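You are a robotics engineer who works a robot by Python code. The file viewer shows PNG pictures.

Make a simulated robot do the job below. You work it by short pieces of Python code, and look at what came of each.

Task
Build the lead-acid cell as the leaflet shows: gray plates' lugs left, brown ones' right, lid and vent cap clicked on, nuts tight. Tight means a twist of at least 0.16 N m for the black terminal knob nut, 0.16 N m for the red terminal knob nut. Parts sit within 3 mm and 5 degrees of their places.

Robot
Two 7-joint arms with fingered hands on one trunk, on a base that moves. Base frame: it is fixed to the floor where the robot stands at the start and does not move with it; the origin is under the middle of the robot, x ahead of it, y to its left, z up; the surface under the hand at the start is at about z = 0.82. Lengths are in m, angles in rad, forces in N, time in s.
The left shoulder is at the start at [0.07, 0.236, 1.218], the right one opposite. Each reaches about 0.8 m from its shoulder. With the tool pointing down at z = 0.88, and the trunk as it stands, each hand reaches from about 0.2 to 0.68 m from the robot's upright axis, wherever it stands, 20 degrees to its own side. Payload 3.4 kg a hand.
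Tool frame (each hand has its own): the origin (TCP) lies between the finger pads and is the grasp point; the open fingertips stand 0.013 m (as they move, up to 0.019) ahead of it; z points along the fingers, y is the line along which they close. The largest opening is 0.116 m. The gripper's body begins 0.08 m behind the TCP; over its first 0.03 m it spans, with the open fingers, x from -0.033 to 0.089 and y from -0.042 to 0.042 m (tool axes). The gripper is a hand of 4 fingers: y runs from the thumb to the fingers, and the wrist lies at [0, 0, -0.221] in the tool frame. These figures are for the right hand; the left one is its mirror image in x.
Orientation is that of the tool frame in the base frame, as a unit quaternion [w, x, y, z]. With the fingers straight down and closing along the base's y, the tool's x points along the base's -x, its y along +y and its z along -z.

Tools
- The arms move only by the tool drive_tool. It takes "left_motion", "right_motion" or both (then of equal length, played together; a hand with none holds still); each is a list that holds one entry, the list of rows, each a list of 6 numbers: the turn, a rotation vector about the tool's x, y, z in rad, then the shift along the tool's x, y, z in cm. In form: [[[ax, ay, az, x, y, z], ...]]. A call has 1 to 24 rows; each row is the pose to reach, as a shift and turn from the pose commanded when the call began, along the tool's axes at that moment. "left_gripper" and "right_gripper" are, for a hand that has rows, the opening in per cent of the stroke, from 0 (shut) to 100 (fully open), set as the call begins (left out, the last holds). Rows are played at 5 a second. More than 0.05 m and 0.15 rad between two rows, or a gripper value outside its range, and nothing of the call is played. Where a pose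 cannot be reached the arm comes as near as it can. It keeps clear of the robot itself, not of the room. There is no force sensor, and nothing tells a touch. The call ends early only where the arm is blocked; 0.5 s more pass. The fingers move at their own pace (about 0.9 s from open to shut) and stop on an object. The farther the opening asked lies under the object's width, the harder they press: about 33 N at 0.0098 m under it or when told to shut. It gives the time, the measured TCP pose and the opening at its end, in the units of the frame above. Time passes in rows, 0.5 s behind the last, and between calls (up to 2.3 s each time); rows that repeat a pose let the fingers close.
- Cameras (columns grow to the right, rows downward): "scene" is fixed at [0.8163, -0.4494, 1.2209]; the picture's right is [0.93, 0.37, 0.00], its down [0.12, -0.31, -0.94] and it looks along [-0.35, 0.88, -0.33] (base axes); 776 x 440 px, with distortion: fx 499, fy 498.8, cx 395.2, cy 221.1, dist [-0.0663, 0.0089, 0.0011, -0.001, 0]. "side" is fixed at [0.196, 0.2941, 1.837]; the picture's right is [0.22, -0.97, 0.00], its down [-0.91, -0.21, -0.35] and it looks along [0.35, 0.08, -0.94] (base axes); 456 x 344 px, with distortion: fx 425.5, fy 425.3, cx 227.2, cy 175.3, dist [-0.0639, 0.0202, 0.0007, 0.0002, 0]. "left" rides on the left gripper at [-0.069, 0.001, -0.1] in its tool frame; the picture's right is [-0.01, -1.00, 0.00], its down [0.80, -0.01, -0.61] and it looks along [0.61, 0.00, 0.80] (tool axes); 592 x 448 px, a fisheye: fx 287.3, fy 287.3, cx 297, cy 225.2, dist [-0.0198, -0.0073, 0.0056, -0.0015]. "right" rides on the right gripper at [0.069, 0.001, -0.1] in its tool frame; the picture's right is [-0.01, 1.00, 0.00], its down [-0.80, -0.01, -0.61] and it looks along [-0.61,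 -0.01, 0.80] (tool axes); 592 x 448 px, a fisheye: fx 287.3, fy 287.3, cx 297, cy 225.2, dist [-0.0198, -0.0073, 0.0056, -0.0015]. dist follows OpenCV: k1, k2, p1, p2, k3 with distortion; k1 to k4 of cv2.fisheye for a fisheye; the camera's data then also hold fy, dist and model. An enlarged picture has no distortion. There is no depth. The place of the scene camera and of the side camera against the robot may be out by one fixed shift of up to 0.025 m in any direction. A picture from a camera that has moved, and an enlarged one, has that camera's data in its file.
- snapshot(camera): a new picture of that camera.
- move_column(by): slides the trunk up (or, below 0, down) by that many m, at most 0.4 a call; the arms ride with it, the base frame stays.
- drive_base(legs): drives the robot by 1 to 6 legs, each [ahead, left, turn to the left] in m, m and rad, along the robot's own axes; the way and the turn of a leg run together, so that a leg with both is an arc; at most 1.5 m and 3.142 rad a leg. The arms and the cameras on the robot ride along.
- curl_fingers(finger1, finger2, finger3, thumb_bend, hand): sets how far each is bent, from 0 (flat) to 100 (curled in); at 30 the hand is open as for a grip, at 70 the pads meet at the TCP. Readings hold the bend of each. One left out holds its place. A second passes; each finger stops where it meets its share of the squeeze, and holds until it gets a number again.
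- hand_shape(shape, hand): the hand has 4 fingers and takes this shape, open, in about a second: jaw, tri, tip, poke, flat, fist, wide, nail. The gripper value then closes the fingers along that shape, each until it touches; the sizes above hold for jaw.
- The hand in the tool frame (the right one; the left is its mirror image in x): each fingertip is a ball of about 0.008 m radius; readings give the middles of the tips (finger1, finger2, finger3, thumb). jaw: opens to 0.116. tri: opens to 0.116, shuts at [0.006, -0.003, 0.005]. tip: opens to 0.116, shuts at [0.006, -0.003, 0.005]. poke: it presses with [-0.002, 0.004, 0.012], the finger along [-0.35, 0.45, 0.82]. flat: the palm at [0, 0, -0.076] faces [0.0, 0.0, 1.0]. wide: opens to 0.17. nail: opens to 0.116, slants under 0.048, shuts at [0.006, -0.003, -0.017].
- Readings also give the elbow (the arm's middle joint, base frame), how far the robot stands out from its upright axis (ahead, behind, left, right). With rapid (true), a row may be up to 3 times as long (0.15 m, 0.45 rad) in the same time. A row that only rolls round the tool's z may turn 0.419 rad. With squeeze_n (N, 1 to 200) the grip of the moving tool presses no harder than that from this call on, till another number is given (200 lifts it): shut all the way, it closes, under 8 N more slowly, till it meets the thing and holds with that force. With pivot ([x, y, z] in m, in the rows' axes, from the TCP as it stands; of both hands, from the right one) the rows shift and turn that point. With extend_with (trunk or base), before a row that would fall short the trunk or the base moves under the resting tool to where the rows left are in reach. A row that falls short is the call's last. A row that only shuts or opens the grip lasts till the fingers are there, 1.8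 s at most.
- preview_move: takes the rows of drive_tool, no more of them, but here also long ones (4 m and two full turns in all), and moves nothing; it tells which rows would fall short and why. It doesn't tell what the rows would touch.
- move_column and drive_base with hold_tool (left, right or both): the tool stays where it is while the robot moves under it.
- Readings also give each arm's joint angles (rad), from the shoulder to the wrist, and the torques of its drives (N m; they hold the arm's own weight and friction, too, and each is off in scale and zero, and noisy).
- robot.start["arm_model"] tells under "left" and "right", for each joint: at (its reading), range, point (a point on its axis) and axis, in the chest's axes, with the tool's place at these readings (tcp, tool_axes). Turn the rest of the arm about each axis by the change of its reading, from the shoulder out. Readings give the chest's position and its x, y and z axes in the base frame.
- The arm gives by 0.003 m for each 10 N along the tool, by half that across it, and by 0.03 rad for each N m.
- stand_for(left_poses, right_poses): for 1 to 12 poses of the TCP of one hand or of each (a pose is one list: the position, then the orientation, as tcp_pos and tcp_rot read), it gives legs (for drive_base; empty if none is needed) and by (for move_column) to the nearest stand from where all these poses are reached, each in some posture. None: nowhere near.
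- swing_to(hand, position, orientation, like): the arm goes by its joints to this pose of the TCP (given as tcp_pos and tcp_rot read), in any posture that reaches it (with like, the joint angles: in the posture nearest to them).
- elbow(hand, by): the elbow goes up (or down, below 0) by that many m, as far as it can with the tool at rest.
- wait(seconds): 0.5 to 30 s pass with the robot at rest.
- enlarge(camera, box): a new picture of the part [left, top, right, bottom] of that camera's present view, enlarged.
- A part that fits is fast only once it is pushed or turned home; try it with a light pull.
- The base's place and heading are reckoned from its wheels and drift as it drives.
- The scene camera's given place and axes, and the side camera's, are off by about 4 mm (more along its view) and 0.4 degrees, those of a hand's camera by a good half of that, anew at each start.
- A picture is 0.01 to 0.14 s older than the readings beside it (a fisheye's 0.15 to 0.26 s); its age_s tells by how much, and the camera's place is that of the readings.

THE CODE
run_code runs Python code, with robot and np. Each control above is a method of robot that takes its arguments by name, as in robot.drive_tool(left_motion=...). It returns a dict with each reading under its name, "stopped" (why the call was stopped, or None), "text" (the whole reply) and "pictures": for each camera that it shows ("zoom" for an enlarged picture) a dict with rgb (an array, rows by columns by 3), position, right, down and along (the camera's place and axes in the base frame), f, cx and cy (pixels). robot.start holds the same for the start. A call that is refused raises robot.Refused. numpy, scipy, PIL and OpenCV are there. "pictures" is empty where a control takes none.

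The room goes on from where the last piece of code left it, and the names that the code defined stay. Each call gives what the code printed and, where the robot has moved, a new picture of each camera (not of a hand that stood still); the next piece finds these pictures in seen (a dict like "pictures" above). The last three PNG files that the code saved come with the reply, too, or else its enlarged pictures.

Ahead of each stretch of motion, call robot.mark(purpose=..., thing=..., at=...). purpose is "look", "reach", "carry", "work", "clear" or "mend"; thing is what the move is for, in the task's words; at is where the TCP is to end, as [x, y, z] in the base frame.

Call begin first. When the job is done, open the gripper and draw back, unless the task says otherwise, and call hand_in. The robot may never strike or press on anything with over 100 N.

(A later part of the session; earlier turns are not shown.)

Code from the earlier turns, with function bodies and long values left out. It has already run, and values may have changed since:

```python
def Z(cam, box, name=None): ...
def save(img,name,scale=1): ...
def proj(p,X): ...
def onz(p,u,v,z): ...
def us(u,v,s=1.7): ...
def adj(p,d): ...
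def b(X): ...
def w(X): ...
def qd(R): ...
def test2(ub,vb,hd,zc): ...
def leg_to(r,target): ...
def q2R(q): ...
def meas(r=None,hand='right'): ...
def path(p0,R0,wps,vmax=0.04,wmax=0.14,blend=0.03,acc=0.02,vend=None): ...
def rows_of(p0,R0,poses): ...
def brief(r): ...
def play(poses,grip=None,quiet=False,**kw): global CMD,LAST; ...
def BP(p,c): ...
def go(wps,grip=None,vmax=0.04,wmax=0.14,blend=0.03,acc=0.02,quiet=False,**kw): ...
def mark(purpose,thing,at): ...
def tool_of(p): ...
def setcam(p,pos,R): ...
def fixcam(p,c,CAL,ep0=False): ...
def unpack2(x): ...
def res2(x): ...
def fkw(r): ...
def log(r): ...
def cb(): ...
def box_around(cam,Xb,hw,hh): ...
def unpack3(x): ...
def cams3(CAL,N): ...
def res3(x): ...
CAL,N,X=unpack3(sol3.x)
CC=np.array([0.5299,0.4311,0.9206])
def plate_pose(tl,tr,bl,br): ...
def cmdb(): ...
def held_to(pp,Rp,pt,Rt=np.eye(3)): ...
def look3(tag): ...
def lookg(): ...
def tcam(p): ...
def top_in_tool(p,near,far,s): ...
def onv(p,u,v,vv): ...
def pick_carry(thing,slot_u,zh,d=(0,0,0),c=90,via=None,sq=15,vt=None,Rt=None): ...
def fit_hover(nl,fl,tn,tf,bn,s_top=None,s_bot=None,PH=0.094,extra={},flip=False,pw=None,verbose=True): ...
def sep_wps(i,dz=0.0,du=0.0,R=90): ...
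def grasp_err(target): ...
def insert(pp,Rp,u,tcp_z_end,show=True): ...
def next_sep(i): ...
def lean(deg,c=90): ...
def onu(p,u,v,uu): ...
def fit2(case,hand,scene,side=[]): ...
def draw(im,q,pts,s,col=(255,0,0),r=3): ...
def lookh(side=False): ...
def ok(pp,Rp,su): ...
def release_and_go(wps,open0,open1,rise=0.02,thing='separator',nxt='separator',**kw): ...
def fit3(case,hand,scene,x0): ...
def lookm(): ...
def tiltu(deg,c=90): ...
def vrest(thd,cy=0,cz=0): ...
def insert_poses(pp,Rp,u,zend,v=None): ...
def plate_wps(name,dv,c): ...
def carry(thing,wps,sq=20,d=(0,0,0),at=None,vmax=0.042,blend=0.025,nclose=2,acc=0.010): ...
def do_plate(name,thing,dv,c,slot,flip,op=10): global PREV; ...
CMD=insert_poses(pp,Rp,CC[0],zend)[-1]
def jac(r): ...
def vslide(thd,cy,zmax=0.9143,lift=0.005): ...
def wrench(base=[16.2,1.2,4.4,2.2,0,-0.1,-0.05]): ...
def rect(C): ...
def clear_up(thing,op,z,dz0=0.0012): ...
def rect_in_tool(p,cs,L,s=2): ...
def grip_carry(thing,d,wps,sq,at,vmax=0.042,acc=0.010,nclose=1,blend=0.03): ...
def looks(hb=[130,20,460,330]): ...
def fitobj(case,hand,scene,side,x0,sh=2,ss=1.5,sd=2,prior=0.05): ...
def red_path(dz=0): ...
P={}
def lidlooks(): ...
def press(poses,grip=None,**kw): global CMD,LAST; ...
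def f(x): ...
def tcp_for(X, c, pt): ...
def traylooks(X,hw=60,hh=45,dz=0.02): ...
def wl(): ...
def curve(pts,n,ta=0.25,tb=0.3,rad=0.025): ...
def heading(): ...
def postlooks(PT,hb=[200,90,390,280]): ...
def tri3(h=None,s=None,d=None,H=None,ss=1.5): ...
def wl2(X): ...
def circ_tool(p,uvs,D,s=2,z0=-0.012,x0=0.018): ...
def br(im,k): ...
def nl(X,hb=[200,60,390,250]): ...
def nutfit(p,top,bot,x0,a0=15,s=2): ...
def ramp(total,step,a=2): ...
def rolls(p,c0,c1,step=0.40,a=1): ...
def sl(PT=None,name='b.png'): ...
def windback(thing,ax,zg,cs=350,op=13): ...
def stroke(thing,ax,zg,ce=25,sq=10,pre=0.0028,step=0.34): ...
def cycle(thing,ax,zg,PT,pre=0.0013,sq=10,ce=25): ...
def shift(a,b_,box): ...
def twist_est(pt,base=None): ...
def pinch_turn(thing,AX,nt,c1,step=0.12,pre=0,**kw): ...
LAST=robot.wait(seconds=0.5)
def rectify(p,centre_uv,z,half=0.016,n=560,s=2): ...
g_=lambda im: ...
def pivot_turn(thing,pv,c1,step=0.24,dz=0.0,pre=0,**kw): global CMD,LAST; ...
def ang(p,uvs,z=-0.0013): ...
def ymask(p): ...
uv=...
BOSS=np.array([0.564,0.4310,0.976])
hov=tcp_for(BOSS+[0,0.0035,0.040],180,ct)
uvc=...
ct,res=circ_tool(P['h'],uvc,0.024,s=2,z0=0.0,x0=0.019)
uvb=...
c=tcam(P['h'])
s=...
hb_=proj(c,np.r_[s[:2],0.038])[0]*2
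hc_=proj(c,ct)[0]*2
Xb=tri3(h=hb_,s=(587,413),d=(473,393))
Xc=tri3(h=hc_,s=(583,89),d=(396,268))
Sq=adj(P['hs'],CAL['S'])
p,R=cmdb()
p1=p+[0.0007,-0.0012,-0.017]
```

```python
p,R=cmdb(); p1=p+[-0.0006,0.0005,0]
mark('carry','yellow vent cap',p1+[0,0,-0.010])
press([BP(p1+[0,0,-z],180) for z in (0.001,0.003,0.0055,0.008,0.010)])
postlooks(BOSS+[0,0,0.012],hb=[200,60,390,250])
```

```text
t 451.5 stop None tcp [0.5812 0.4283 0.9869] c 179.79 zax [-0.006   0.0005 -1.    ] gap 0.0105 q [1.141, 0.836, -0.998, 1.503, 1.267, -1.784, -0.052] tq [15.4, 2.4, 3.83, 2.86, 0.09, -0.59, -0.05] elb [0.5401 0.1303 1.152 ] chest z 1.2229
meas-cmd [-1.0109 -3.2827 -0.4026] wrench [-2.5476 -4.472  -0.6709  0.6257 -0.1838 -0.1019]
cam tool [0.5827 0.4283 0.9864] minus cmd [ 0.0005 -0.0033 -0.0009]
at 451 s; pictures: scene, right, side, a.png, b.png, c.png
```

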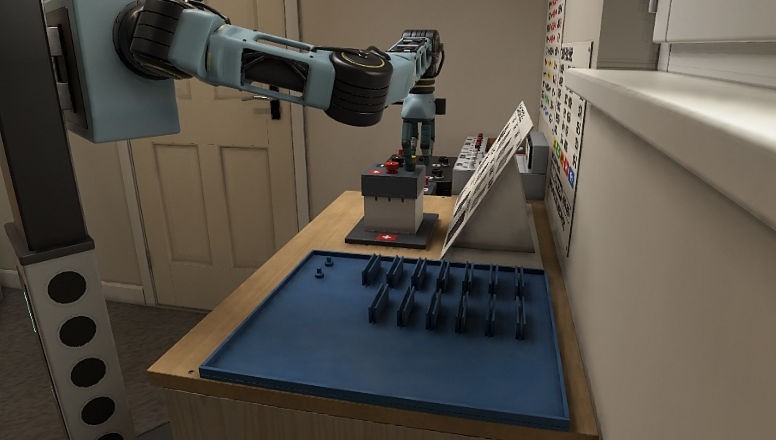

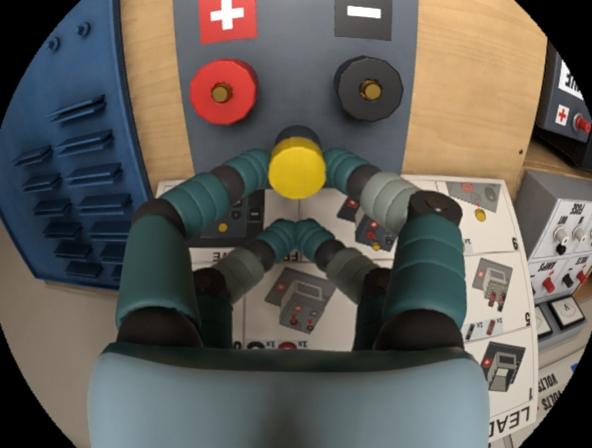

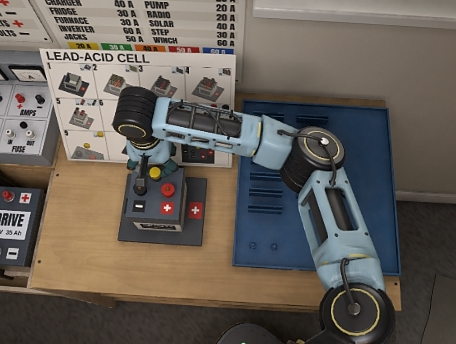

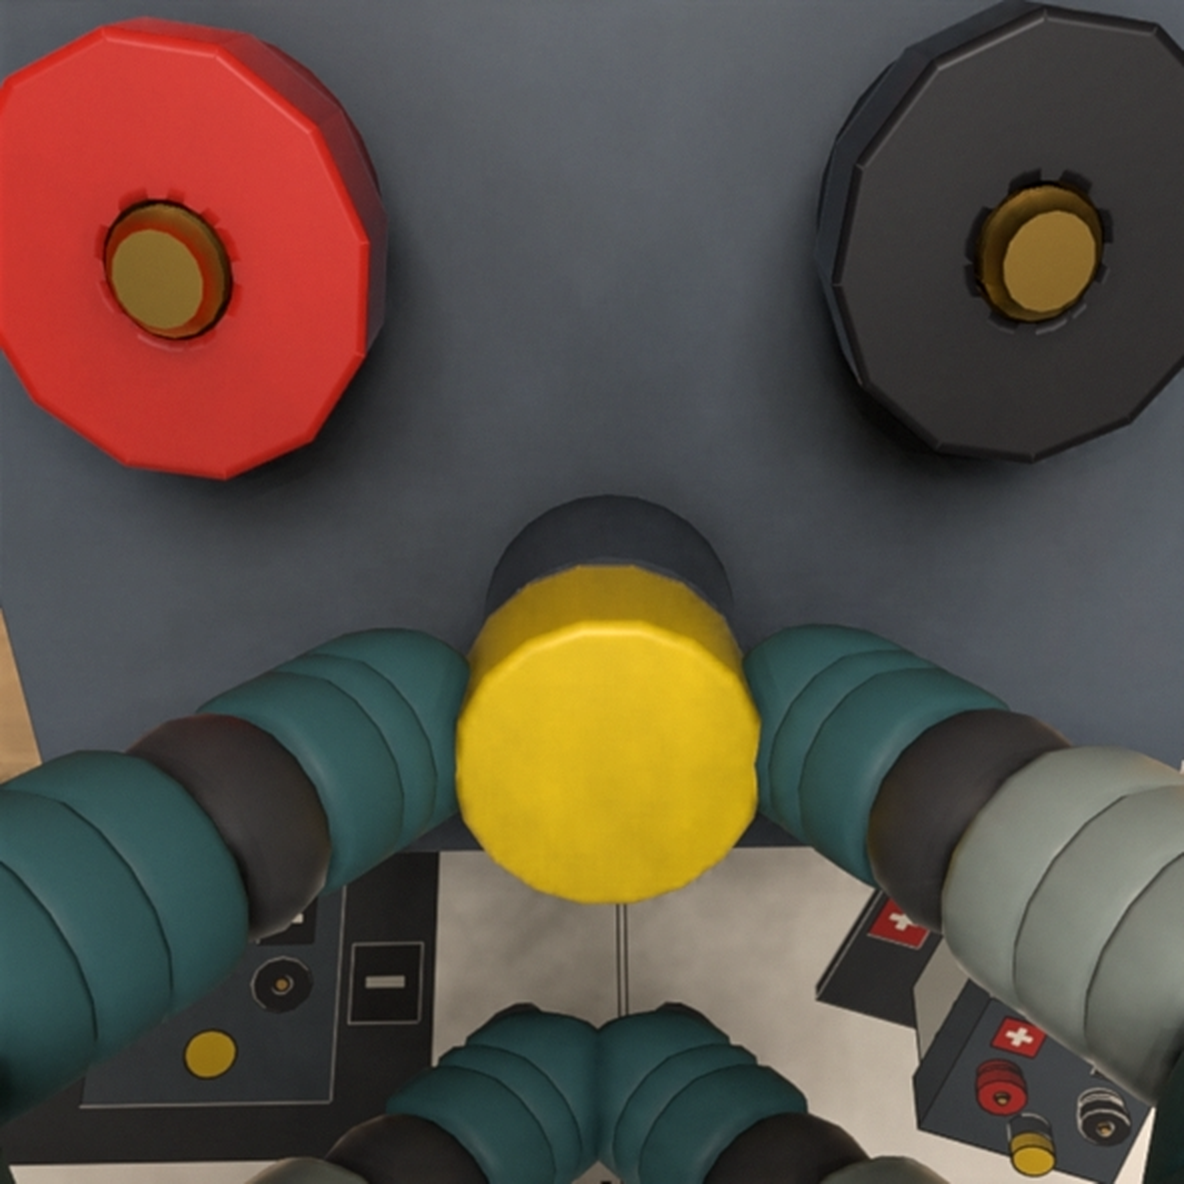

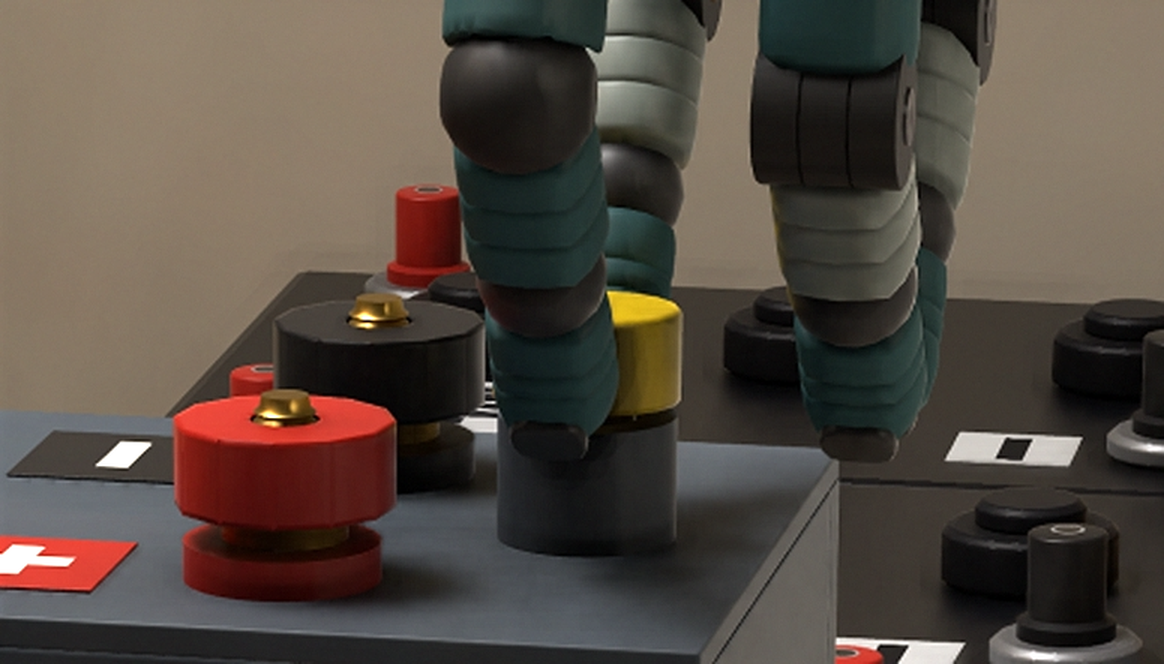

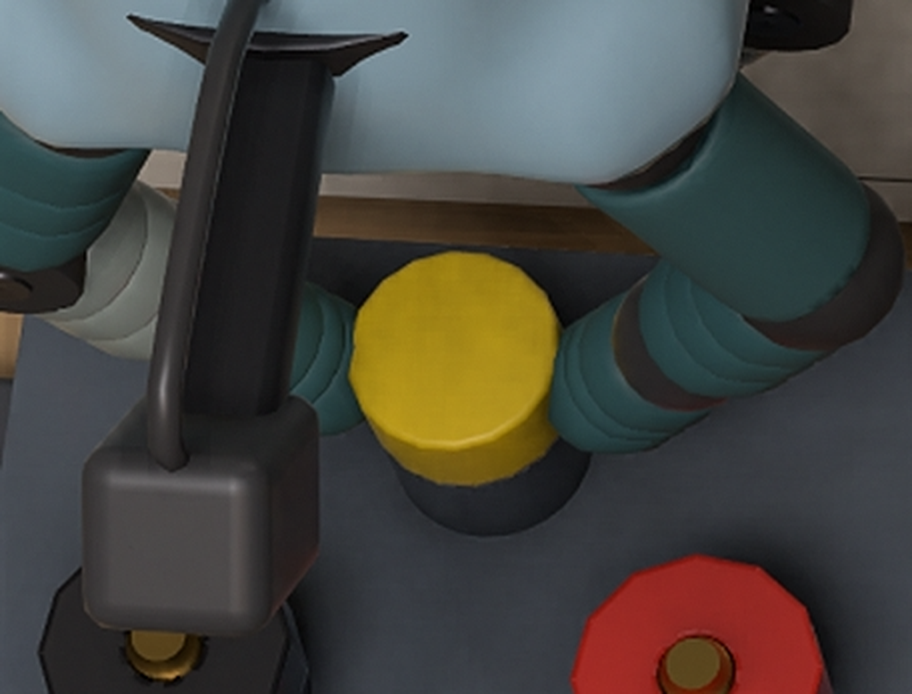

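```python
p,R=cmdb(); BASE=np.array(LAST['right_joint torques']); p1=p+[-0.0001,0.0001,0]
P['cap0']=P['hs']
mark('work','yellow vent cap',p1+[0,0,-0.007])
press([BP(p1+[0,0,-z],180) for z in (0.001,0.0025,0.004,0.0055,0.007)],grip=0,squeeze_n=26)
print(LAST['right_fingertips'])
postlooks(BOSS+[0,0,0.012],hb=[200,60,390,250])
```

```text
t 452.7 stop None tcp [0.5821 0.4285 0.9851] c 179.79 zax [-0.006   0.0005 -1.    ] gap 0.0108 q [1.136, 0.834, -0.997, 1.496, 1.267, -1.777, -0.056] tq [10.37, 1.73, 2.03, 2.82, 0.38, -0.38, -0.02] elb [0.539  0.1294 1.1498] chest z 1.2229
meas-cmd [ 0.026  -3.2335  4.7974] wrench [-3.9951 -4.5354 -9.9238  1.5751 -0.1706 -0.1402]
[[0.0188, 0.0191, 0.0037], [-0.0189, 0.0059, 0.0041], [-0.0192, -0.0043, 0.0038], [0.0185, -0.0147, 0.0038]]
cam tool [0.5813 0.4283 0.9844] minus cmd [-0.0008 -0.0034  0.0041]
at 453 s; pictures: scene, side, a.png, b.png, c.png
```

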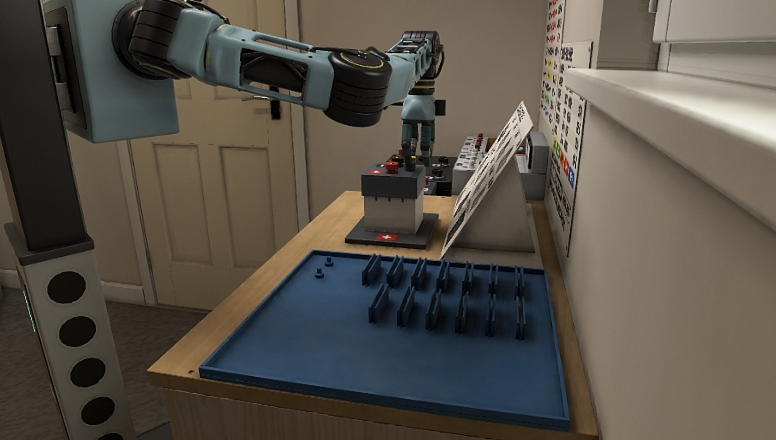

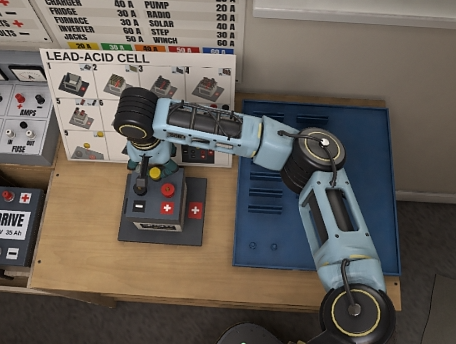

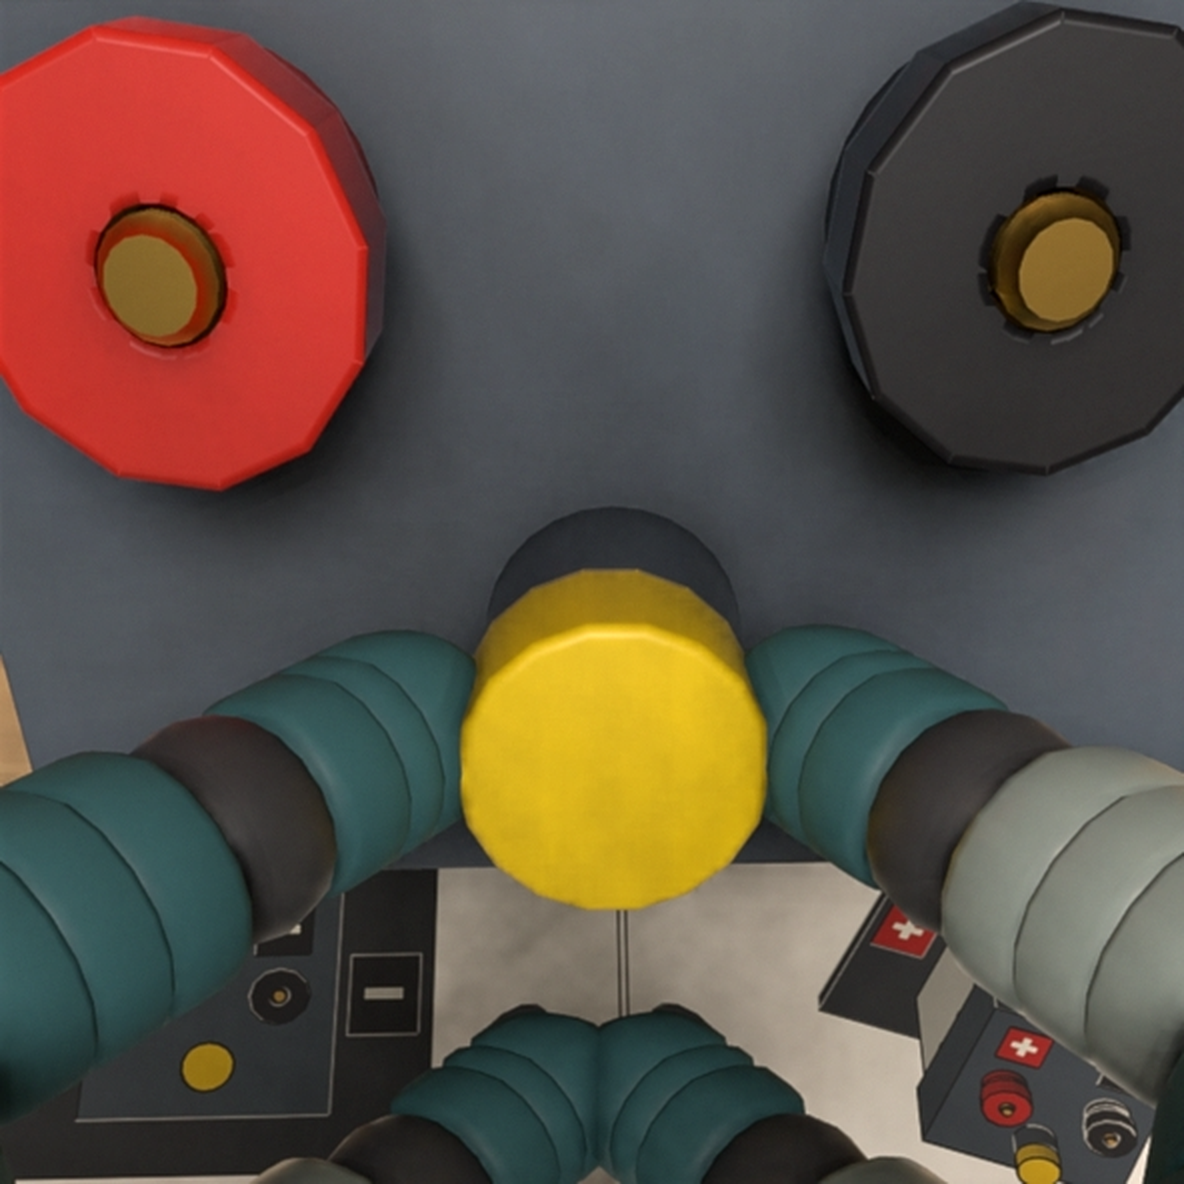

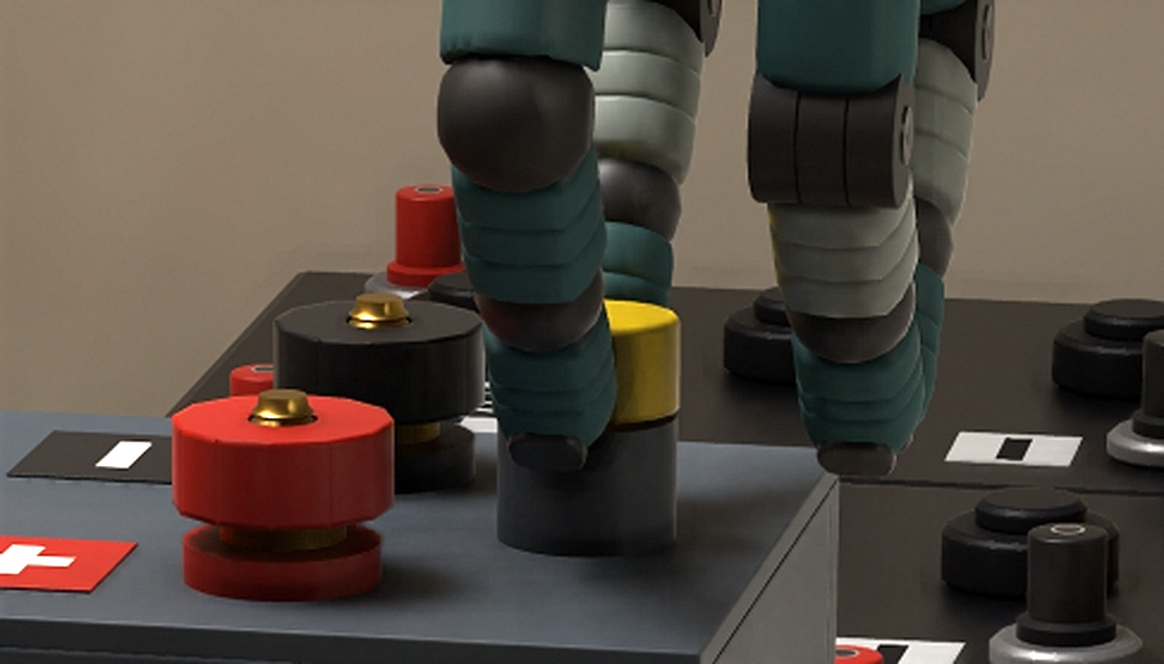

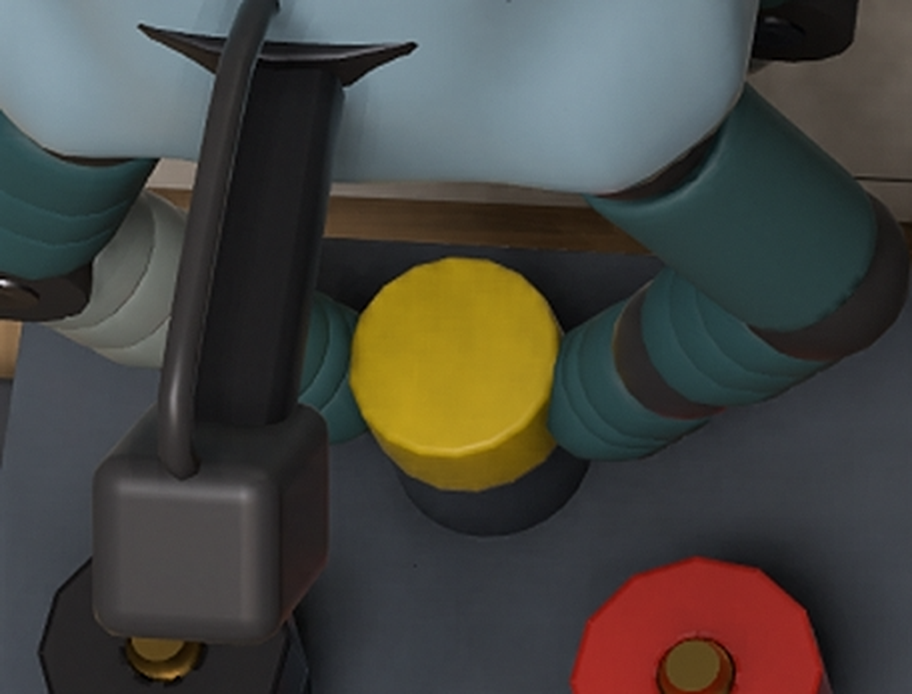

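```python
P['cap1']=P['hs']; p,R=cmdb()
mark('work','yellow vent cap',p+[0,0,-0.004])
press([BP(p+[0,0,-z],180) for z in (0.0013,0.0027,0.004)])
print(LAST['right_fingertips'])
postlooks(BOSS+[0,0,0.012],hb=[200,60,390,250])
```

```text
t 453.6 stop None tcp [0.5811 0.4285 0.9833] c 179.67 zax [-0.0095  0.0068 -0.9999] gap 0.0113 q [1.131, 0.834, -0.995, 1.491, 1.267, -1.77, -0.061] tq [6.09, 0.96, -0.14, 1.4, 0.33, -0.82, -0.12] elb [0.5406 0.1297 1.1506] chest z 1.2236
meas-cmd [-0.9769 -3.169   6.9974] wrench [ -1.7716  -0.8038 -17.9765   0.5861   0.6083  -0.1026]
[[0.0188, 0.0176, 0.0038], [-0.0189, 0.0059, 0.0041], [-0.0192, -0.0043, 0.0038], [0.0185, -0.0147, 0.0038]]
cam tool [0.5808 0.4295 0.9832] minus cmd [-0.0013 -0.0022  0.0069]
at 454 s; pictures: scene, side, a.png, b.png, c.png
```

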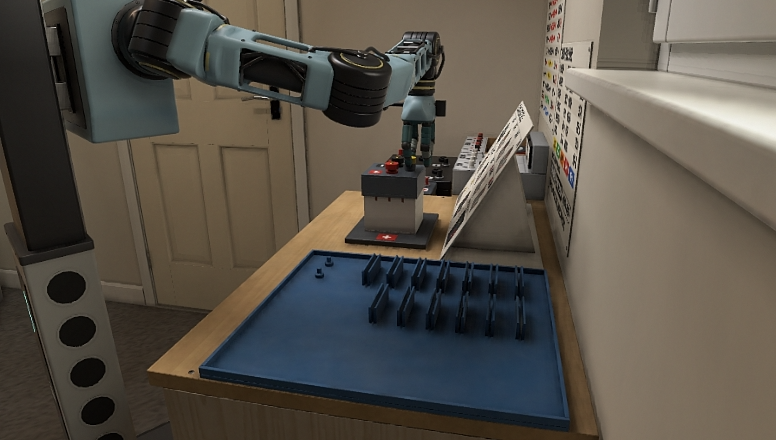

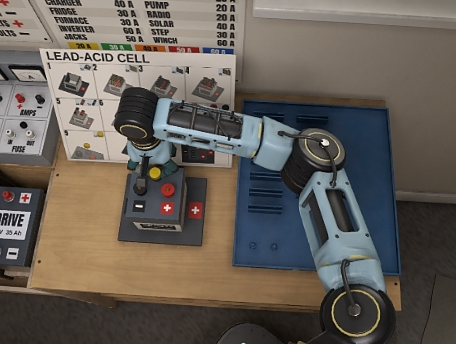

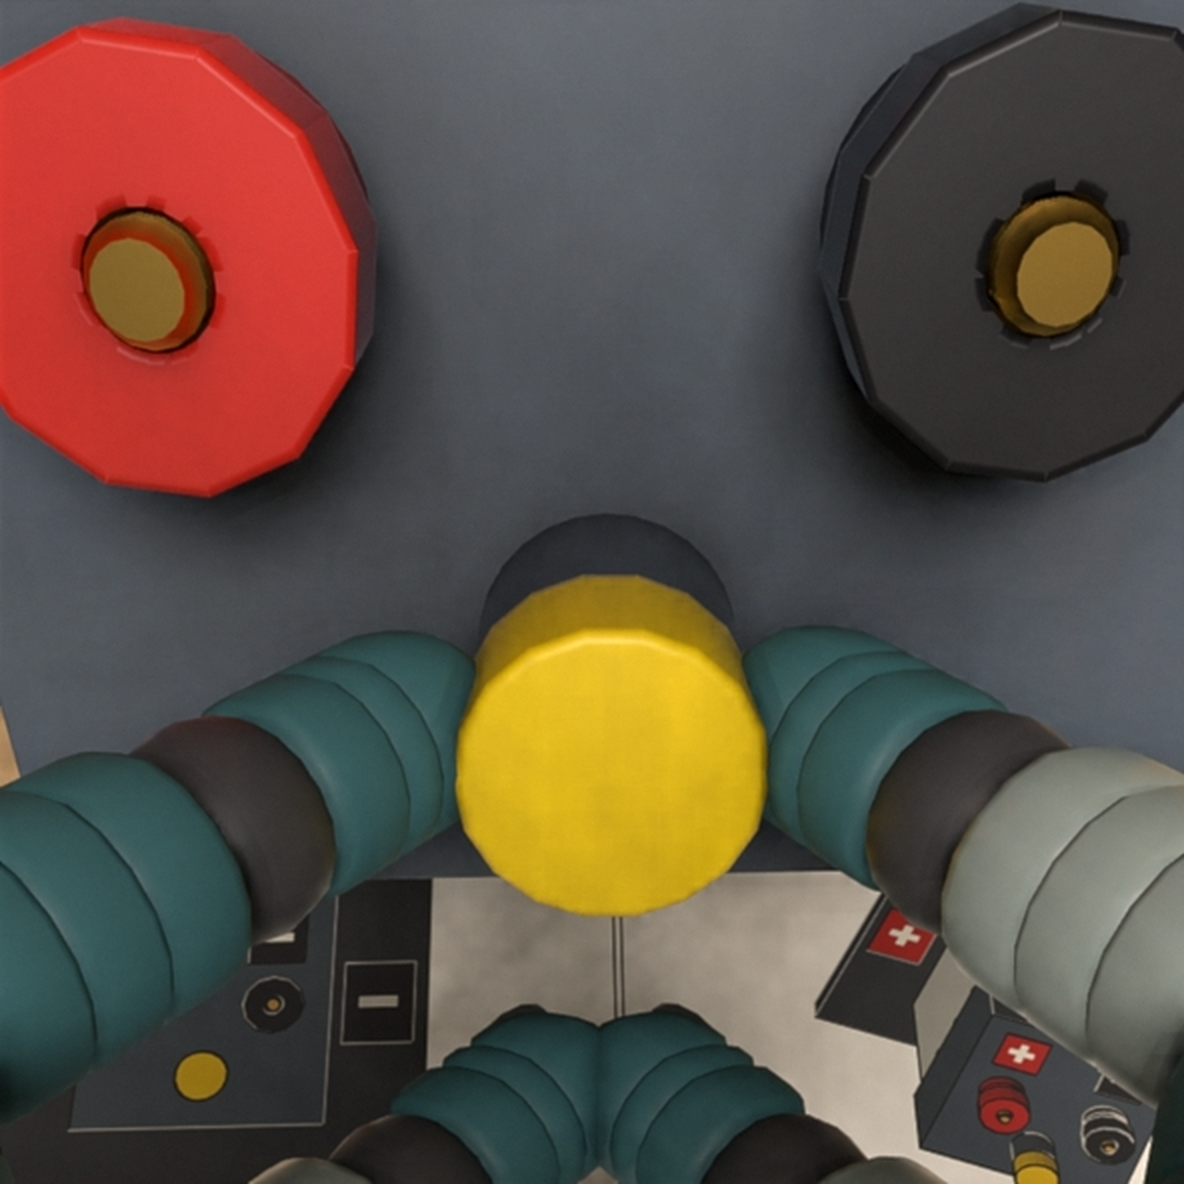

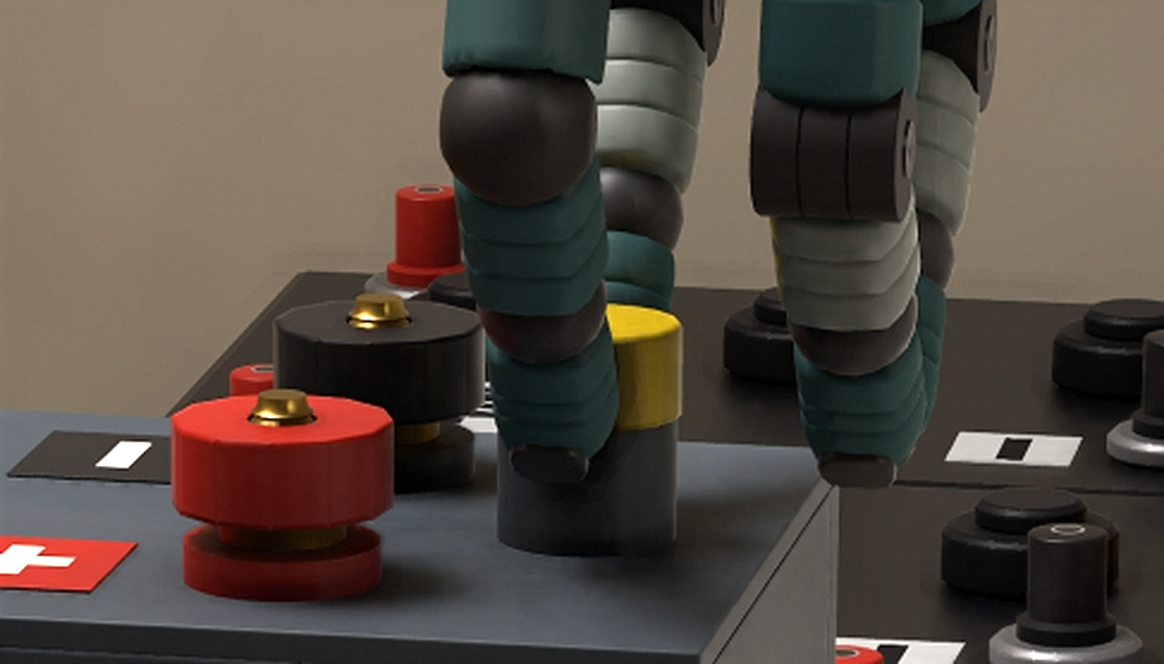

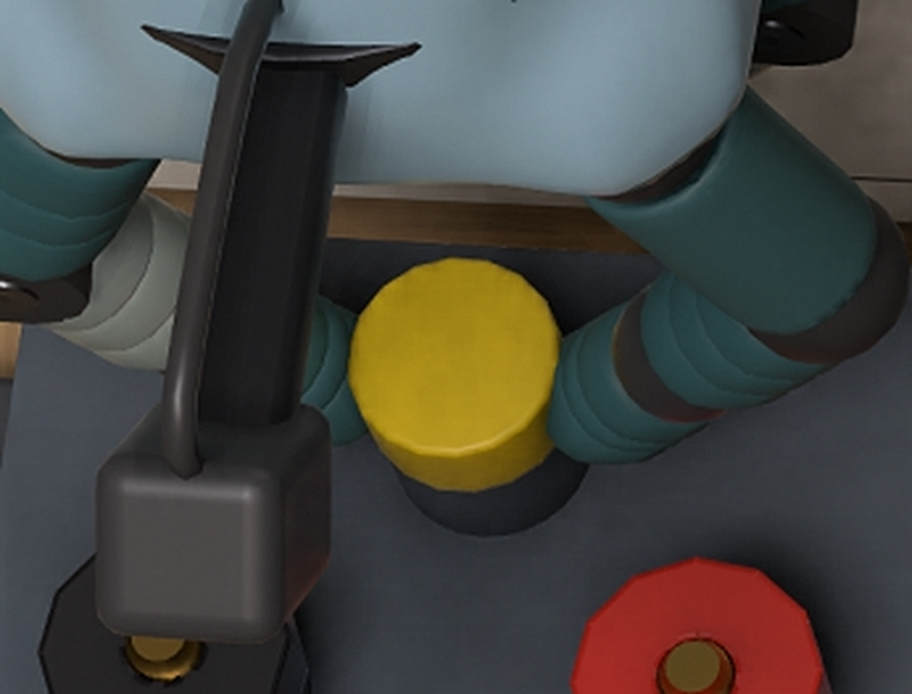

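```python
P['cap2']=P['hs']; p,R=cmdb(); print(p)
mark('work','yellow vent cap',p+[0,0,0.0102])
press([BP(p+[0,0,z],180) for z in (0.003,0.006,0.0085,0.0102)])
print(LAST['right_fingertips'])
postlooks(BOSS+[0,0,0.012],hb=[200,60,390,250])
```

```text
[0.5821 0.4317 0.9763]
t 454.7 stop None tcp [0.5835 0.4293 0.985 ] c 179.9 zax [-0.0061 -0.0015 -1.    ] gap 0.0112 q [1.136, 0.834, -0.995, 1.499, 1.265, -1.782, -0.054] tq [19.89, 3.37, 4.92, 2.76, -0.56, -0.81, -0.05] elb [0.5385 0.1281 1.1535] chest z 1.2224
meas-cmd [ 1.3731 -2.4427 -1.5026] wrench [ 4.0728  4.1832  8.2242 -1.5739 -0.2379  0.1241]
[[0.0188, 0.0176, 0.0038], [-0.0189, 0.0059, 0.0041], [-0.0192, -0.0043, 0.0038], [0.0185, -0.0147, 0.0038]]
cam tool [0.5828 0.4297 0.9844] minus cmd [ 0.0008 -0.002  -0.0021]
at 455 s; pictures: scene, side, a.png, b.png, c.png
```

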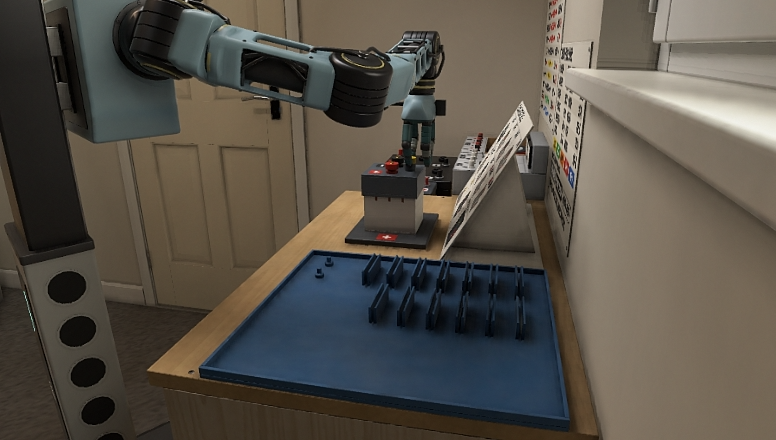

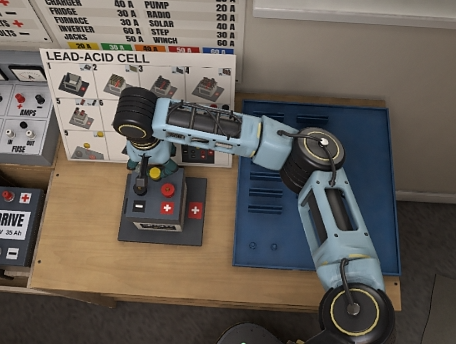

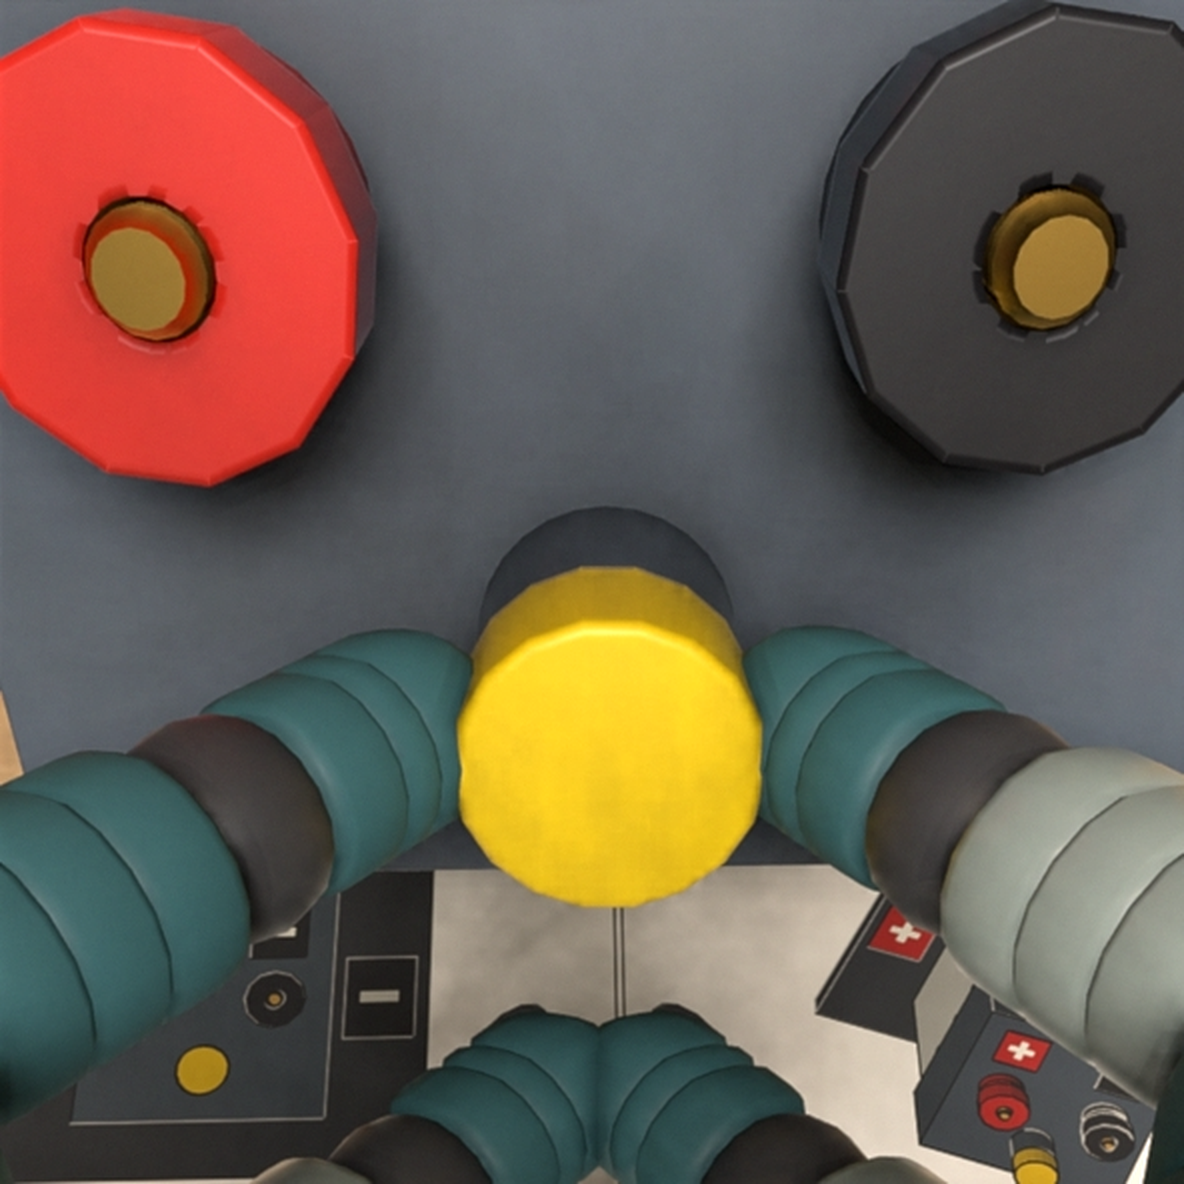

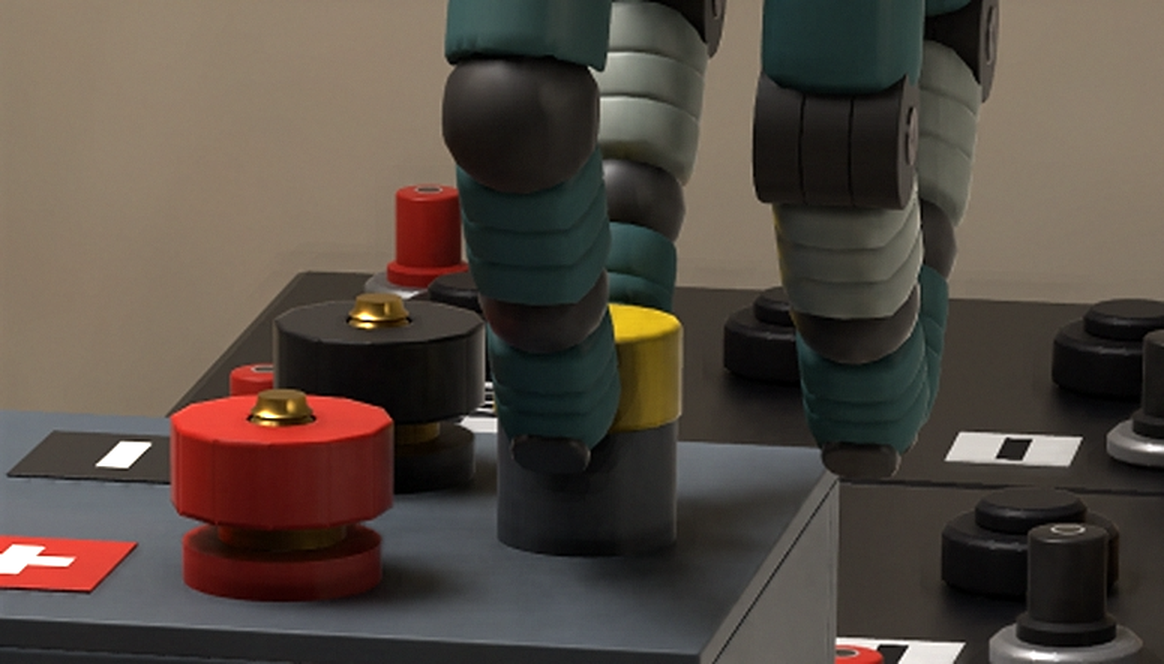

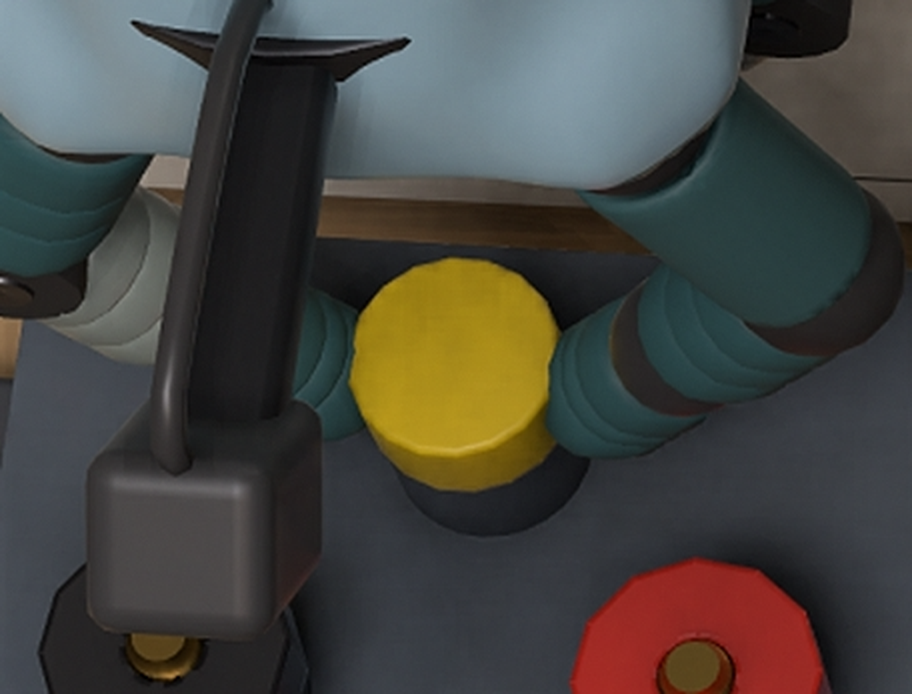

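```python
p,R=cmdb(); end=np.array([0.50,0.25,1.09])
mark('clear','yellow vent cap',end)
play([BP(p+[0,0,z],180) for z in (-0.001,0.0,0.006,0.018,0.034)],grip=32,quiet=True)
go([(p+[-0.01,-0.025,0.075],180),(end,180)],grip=100,vmax=0.04,acc=0.015)
P['f1']=Z('scene',box_around('scene',np.array([CC[0],CC[1],0.925]),72,48)); save(br(P['f1']['rgb'],1.5),'a.png',1.5)
P['f2']=Z('side',box_around('side',np.array([CC[0],CC[1],0.95]),48,40)); save(br(P['f2']['rgb'],1.2),'b.png',2)
P['f3']=Z('side',[36,44,240,172]); save(P['f3']['rgb'],'c.png',3)
```

```text
t 458.3 stop None tcp [0.4994 0.2454 1.0897] c 179.9 zax [ 0.0023  0.0038 -1.    ] gap 0.1157 q [1.19, 1.562, -0.873, 2.304, 1.782, -1.803, 0.161] tq [7.67, 3.03, 3.56, -0.02, 0.19, -0.21, -0.07] elb [ 0.5194 -0.0496  1.2322] chest z 1.2266
at 458 s; pictures: scene, right, side, a.png, b.png, c.png
```

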